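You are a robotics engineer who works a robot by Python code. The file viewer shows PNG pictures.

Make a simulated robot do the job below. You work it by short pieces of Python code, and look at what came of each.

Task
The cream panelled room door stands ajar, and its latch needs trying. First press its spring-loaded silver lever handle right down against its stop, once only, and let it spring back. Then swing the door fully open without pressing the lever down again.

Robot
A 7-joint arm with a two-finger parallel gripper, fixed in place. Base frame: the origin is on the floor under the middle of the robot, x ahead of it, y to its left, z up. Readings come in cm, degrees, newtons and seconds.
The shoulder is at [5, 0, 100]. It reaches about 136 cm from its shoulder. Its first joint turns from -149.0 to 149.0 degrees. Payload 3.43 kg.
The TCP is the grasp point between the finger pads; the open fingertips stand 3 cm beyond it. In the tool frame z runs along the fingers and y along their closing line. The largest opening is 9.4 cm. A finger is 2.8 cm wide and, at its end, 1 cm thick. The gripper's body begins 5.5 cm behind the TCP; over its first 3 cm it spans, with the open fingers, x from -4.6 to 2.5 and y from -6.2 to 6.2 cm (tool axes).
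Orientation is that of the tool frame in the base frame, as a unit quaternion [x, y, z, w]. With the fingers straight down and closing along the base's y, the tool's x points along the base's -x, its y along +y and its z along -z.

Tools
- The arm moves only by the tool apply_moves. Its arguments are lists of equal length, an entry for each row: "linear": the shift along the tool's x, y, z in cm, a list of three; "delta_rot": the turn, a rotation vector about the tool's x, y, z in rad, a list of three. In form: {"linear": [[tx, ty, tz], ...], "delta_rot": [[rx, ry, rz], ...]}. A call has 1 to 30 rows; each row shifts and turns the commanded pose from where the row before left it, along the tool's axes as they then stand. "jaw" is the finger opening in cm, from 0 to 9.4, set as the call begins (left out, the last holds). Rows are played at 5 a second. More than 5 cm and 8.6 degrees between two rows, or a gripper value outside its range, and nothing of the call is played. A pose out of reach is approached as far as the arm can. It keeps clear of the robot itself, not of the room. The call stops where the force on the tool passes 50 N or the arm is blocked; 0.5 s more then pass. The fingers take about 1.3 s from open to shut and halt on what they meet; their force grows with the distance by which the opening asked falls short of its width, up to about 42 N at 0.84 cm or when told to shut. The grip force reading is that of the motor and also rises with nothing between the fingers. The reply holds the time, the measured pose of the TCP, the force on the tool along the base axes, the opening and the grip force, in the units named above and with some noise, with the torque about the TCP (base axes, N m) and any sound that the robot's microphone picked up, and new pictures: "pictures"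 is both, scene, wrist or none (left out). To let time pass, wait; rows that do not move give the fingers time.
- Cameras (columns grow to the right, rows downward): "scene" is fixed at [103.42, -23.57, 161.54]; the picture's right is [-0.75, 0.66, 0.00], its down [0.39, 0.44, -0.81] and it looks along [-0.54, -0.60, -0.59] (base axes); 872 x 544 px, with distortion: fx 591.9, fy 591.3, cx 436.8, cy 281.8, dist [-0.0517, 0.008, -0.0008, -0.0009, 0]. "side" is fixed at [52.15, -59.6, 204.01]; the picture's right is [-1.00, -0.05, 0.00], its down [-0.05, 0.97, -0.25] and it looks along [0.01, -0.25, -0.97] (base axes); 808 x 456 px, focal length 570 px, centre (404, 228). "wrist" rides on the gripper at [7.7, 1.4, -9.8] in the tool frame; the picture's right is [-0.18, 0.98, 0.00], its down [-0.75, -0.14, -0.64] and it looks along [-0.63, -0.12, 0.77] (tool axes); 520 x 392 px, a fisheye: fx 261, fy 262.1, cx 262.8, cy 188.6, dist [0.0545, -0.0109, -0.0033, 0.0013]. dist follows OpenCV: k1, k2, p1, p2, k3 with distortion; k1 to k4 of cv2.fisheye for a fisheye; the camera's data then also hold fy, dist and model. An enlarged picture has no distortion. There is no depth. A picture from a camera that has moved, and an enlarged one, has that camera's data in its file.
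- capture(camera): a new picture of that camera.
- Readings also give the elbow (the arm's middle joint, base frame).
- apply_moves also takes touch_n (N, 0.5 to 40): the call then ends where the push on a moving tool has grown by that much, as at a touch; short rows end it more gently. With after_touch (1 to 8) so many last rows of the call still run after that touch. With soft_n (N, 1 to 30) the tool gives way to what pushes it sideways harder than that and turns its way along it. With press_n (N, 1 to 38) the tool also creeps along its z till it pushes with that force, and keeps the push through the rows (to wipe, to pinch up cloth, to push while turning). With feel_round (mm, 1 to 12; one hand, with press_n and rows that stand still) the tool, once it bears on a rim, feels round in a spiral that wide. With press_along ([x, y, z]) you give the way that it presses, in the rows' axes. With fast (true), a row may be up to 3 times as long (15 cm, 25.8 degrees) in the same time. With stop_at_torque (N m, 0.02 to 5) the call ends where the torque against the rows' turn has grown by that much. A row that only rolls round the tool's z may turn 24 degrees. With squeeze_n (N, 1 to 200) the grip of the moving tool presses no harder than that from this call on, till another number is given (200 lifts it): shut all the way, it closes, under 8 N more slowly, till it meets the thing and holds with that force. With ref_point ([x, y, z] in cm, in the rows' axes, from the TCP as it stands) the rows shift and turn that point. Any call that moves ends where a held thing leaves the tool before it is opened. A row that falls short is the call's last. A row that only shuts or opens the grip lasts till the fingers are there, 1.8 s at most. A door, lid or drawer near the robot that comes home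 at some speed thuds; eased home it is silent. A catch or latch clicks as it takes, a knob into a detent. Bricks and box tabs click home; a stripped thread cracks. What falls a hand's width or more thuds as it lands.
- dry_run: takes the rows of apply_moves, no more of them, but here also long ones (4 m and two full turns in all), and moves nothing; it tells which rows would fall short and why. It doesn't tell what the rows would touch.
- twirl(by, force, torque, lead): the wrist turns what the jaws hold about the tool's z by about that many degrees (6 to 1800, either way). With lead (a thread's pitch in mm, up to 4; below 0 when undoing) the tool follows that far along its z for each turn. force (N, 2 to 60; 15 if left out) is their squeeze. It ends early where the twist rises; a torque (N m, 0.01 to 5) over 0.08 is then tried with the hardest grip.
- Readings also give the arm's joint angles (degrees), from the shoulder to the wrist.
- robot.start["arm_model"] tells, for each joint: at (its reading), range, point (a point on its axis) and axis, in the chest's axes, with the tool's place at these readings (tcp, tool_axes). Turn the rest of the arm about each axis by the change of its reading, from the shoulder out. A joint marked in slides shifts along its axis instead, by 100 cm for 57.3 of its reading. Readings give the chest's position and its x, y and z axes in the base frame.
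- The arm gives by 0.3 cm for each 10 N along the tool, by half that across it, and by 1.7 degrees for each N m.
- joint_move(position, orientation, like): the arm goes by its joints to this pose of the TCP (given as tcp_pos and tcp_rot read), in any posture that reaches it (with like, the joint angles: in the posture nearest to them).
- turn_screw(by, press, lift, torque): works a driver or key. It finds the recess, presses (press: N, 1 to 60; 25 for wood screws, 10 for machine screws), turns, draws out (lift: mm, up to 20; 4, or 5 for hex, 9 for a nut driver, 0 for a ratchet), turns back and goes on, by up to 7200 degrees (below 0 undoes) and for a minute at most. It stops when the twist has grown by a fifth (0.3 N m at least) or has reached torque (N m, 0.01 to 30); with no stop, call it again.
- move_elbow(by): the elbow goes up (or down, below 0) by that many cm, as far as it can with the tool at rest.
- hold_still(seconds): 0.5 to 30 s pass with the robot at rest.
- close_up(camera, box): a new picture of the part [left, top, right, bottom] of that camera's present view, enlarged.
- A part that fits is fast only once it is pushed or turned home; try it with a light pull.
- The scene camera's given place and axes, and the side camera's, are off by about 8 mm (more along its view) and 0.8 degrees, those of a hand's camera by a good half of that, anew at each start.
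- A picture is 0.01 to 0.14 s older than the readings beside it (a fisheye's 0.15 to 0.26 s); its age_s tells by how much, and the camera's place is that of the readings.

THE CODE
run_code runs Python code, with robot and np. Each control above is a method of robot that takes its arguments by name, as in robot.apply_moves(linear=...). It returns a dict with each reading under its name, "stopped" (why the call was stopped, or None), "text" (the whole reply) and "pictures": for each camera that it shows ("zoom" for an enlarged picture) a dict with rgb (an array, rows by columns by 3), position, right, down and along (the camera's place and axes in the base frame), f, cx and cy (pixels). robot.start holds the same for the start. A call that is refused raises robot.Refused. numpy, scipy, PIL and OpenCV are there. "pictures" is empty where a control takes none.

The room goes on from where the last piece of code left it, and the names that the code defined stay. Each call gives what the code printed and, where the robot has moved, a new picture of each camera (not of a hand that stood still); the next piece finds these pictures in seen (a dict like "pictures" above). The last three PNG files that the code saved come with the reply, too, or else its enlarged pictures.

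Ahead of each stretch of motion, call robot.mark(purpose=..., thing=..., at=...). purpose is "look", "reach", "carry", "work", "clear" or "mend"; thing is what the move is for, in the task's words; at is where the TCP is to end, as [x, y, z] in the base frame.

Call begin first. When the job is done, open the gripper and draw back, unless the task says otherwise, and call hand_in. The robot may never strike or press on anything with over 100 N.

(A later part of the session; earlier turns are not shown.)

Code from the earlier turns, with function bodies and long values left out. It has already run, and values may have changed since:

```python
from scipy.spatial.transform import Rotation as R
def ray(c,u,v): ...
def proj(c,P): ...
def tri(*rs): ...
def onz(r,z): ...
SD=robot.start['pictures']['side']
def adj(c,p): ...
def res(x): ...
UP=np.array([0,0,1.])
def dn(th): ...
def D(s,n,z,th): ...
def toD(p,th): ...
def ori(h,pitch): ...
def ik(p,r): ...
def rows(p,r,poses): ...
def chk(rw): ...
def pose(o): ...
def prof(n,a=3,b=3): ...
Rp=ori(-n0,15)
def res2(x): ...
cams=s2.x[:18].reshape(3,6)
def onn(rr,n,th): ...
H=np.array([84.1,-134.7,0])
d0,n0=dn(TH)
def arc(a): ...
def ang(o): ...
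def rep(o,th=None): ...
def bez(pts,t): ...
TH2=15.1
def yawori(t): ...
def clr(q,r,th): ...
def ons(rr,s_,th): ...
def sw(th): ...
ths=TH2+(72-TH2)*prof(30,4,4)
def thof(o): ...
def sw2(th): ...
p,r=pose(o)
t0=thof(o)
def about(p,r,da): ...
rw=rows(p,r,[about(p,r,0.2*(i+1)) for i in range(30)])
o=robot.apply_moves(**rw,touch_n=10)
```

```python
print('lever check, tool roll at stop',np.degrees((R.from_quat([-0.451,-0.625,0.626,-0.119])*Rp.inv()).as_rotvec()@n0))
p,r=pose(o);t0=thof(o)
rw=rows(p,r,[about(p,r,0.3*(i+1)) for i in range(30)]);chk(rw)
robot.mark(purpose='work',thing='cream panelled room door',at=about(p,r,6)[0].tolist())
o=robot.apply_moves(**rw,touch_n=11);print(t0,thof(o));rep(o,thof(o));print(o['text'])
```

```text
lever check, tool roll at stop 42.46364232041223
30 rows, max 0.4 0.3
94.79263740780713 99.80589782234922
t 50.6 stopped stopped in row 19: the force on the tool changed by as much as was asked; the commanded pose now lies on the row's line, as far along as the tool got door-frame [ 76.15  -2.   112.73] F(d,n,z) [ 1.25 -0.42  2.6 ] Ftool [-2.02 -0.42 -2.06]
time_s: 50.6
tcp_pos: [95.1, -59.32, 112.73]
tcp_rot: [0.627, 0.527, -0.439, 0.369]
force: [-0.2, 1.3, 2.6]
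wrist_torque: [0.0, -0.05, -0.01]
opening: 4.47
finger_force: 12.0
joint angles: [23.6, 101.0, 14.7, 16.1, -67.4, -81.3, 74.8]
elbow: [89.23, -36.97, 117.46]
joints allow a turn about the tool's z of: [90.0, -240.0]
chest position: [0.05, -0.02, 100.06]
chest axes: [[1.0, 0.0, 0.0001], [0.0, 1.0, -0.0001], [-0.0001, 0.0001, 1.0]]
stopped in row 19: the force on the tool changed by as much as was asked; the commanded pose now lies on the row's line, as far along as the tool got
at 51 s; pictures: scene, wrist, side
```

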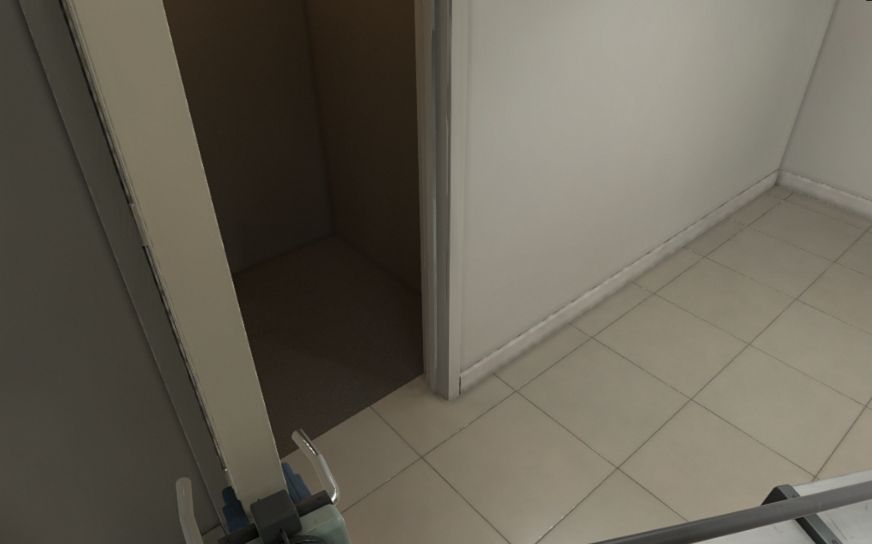

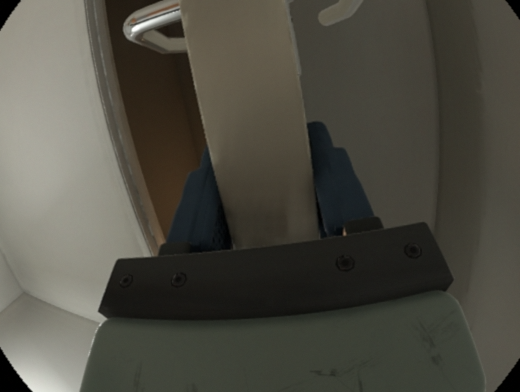

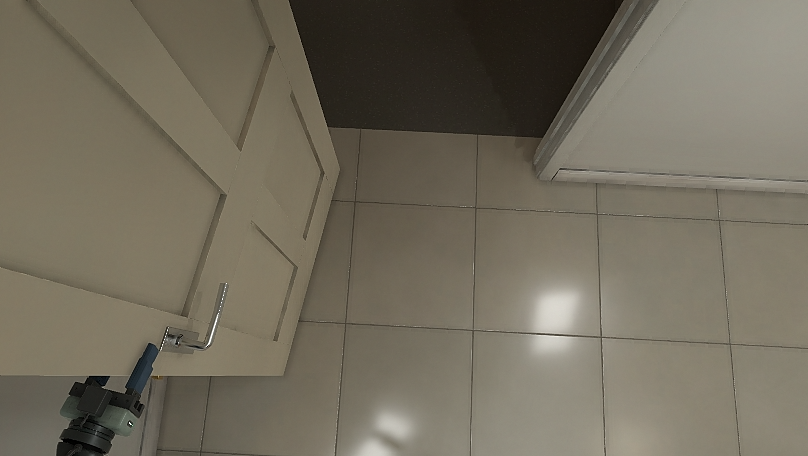

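```python
p,r=pose(o);t0=thof(o)
rw=rows(p,r,[about(p,r,a) for a in (0.1,0.2,0.3,0.3,0.3,0.3)]);chk(rw)
o=robot.apply_moves(**rw);print(t0,thof(o));rep(o,thof(o));print(o['text'])
```

```text
6 rows, max 0.13 0.1
99.80589782234922 99.82187022803495
t 51.9 stopped None door-frame [ 76.15  -2.   112.73] F(d,n,z) [ 2.65 -9.29  2.4 ] Ftool [-1.36 -9.32 -3.22]
time_s: 51.9
tcp_pos: [95.12, -59.33, 112.73]
tcp_rot: [0.628, 0.525, -0.442, 0.367]
force: [-8.7, 4.2, 2.4]
mean force: [-7.86, 3.18, 3.22]
wrist_torque: [0.08, -0.18, 0.26]
opening: 4.47
finger_force: 12.8
joint angles: [23.6, 100.9, 14.8, 16.1, -67.6, -81.4, 74.9]
elbow: [89.43, -36.89, 117.73]
joints allow a turn about the tool's z of: [90.0, -240.0]
chest position: [0.03, -0.01, 100.06]
chest axes: [[1.0, 0.0, 0.0004], [0.0, 1.0, -0.0002], [-0.0004, 0.0002, 1.0]]
at 52 s; pictures: scene, wrist, side
```

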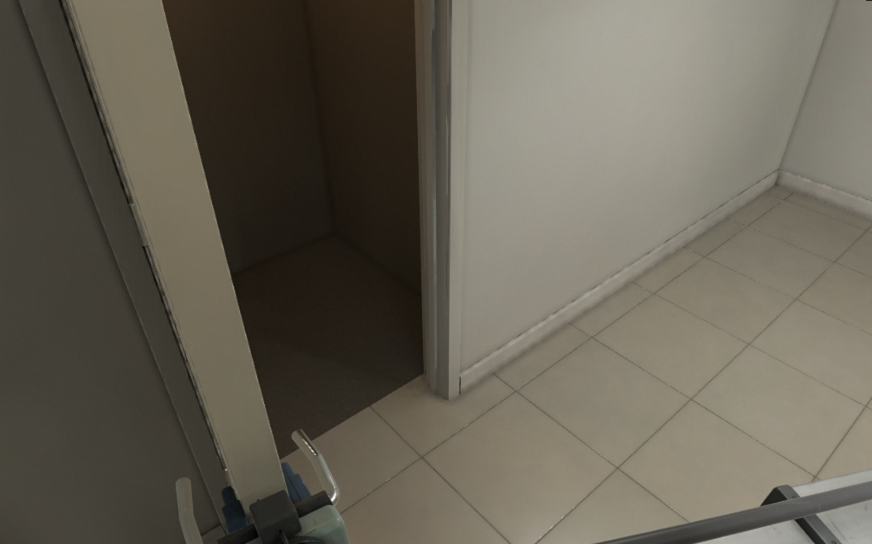

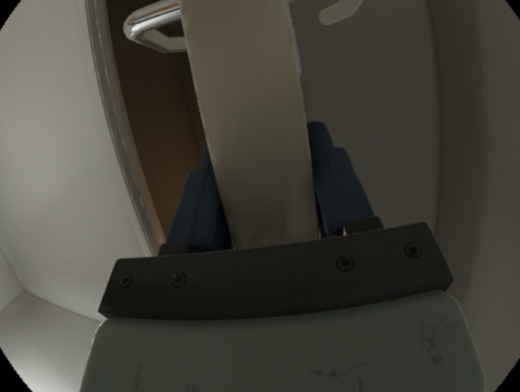

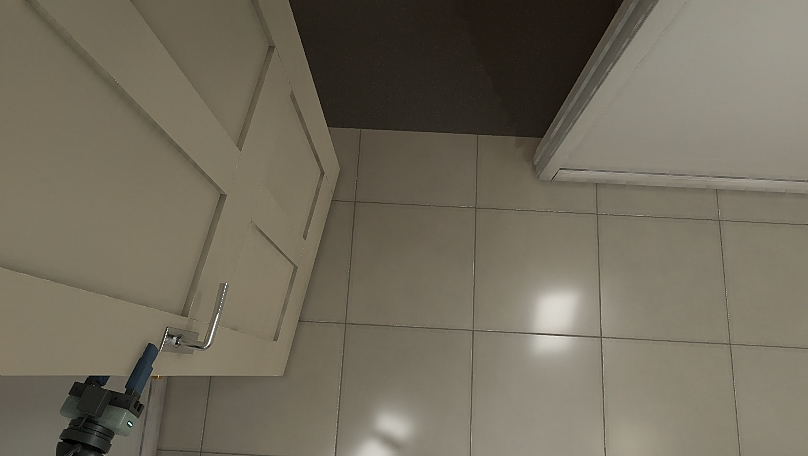

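```python
p,r=pose(o);d,n=dn(thof(o));q=p+d*19+UP*3
robot.mark(purpose='clear',thing='cream panelled room door',at=q.tolist())
rw=rows(p,r,[(p,r)]*4+[(p+(q-p)*t,r) for t in prof(9,3,2)]);chk(rw)
print(robot.dry_run(**rw)['text'])
o=robot.apply_moves(**rw,jaw=9.4);rep(o,99.8);print(o['text'])
ZE=robot.close_up(camera='side',box=[120,250,330,400])['pictures']['zoom']
robot.close_up(camera='wrist',box=[120,0,400,200]);
b=onz(ray(adj(SD,cams[1]),284,376),0.8);print(b,toD(b,99.8))
print('level rear lever tip/bend predicted',proj(adj(ZE,cams[1]),np.array([D(60.3,-9.7,101.8,99.8),D(71.7,-9.7,102.1,99.8)])))
```

```text
13 rows, max 2.96 0.0
every row is in reach
t 56.1 stopped None door-frame [ 95.09  -1.56 115.76] F(d,n,z) [ 0.89 -0.15 -0.2 ] Ftool [ 0.49 -0.17 -0.76]
time_s: 56.1
tcp_pos: [98.75, -40.73, 115.76]
tcp_rot: [0.63, 0.523, -0.441, 0.367]
force: [0.0, 0.9, -0.2]
wrist_torque: [-0.01, 0.03, -0.01]
opening: 9.34
finger_force: 0.0
joint angles: [12.9, 102.7, 14.3, 15.6, -70.0, -92.2, 77.2]
elbow: [92.82, -19.88, 120.43]
joints allow a turn about the tool's z of: [90.0, -250.0]
chest position: [0.06, -0.03, 100.06]
chest axes: [[1.0, 0.0, 0.0], [0.0, 1.0, 0.0], [0.0, 0.0, 1.0]]
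[ 93.   -56.95   0.8 ] [78.13 -4.47  0.8 ]
level rear lever tip/bend predicted [[410.07  99.78]
 [349.56 289.61]]
at 56 s; pictures: scene, wrist, side, 053_zoom.png, 054_zoom.png
```

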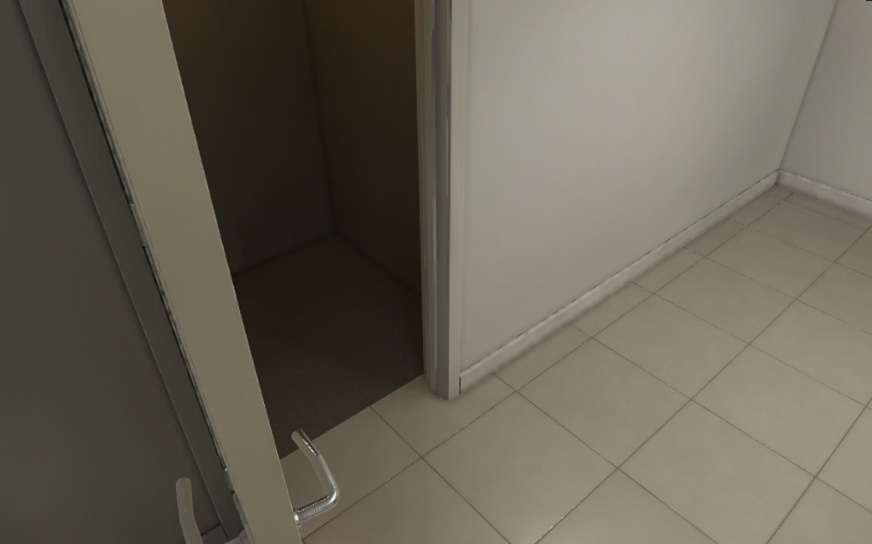

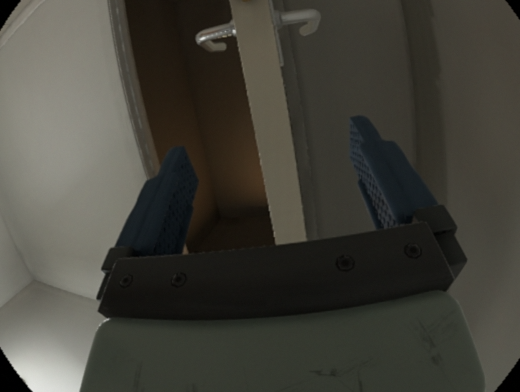

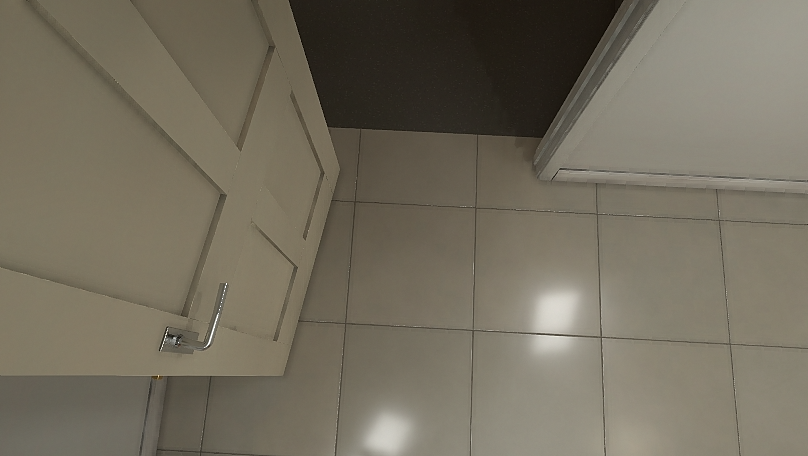

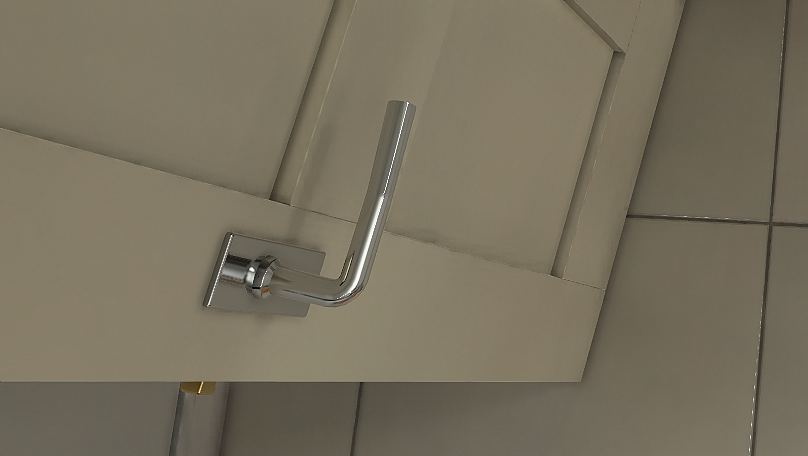

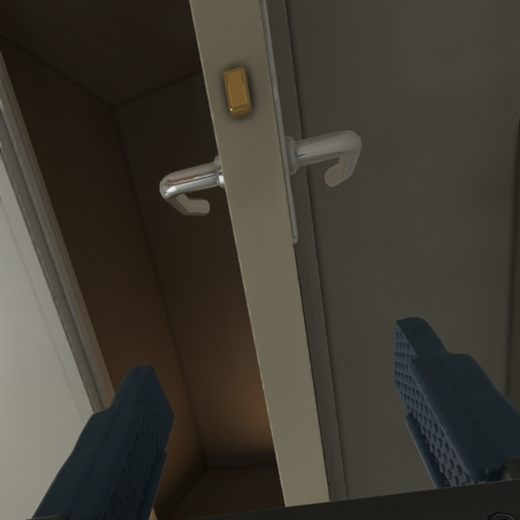

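Request:
hand_in()

```text
Handed in.
```

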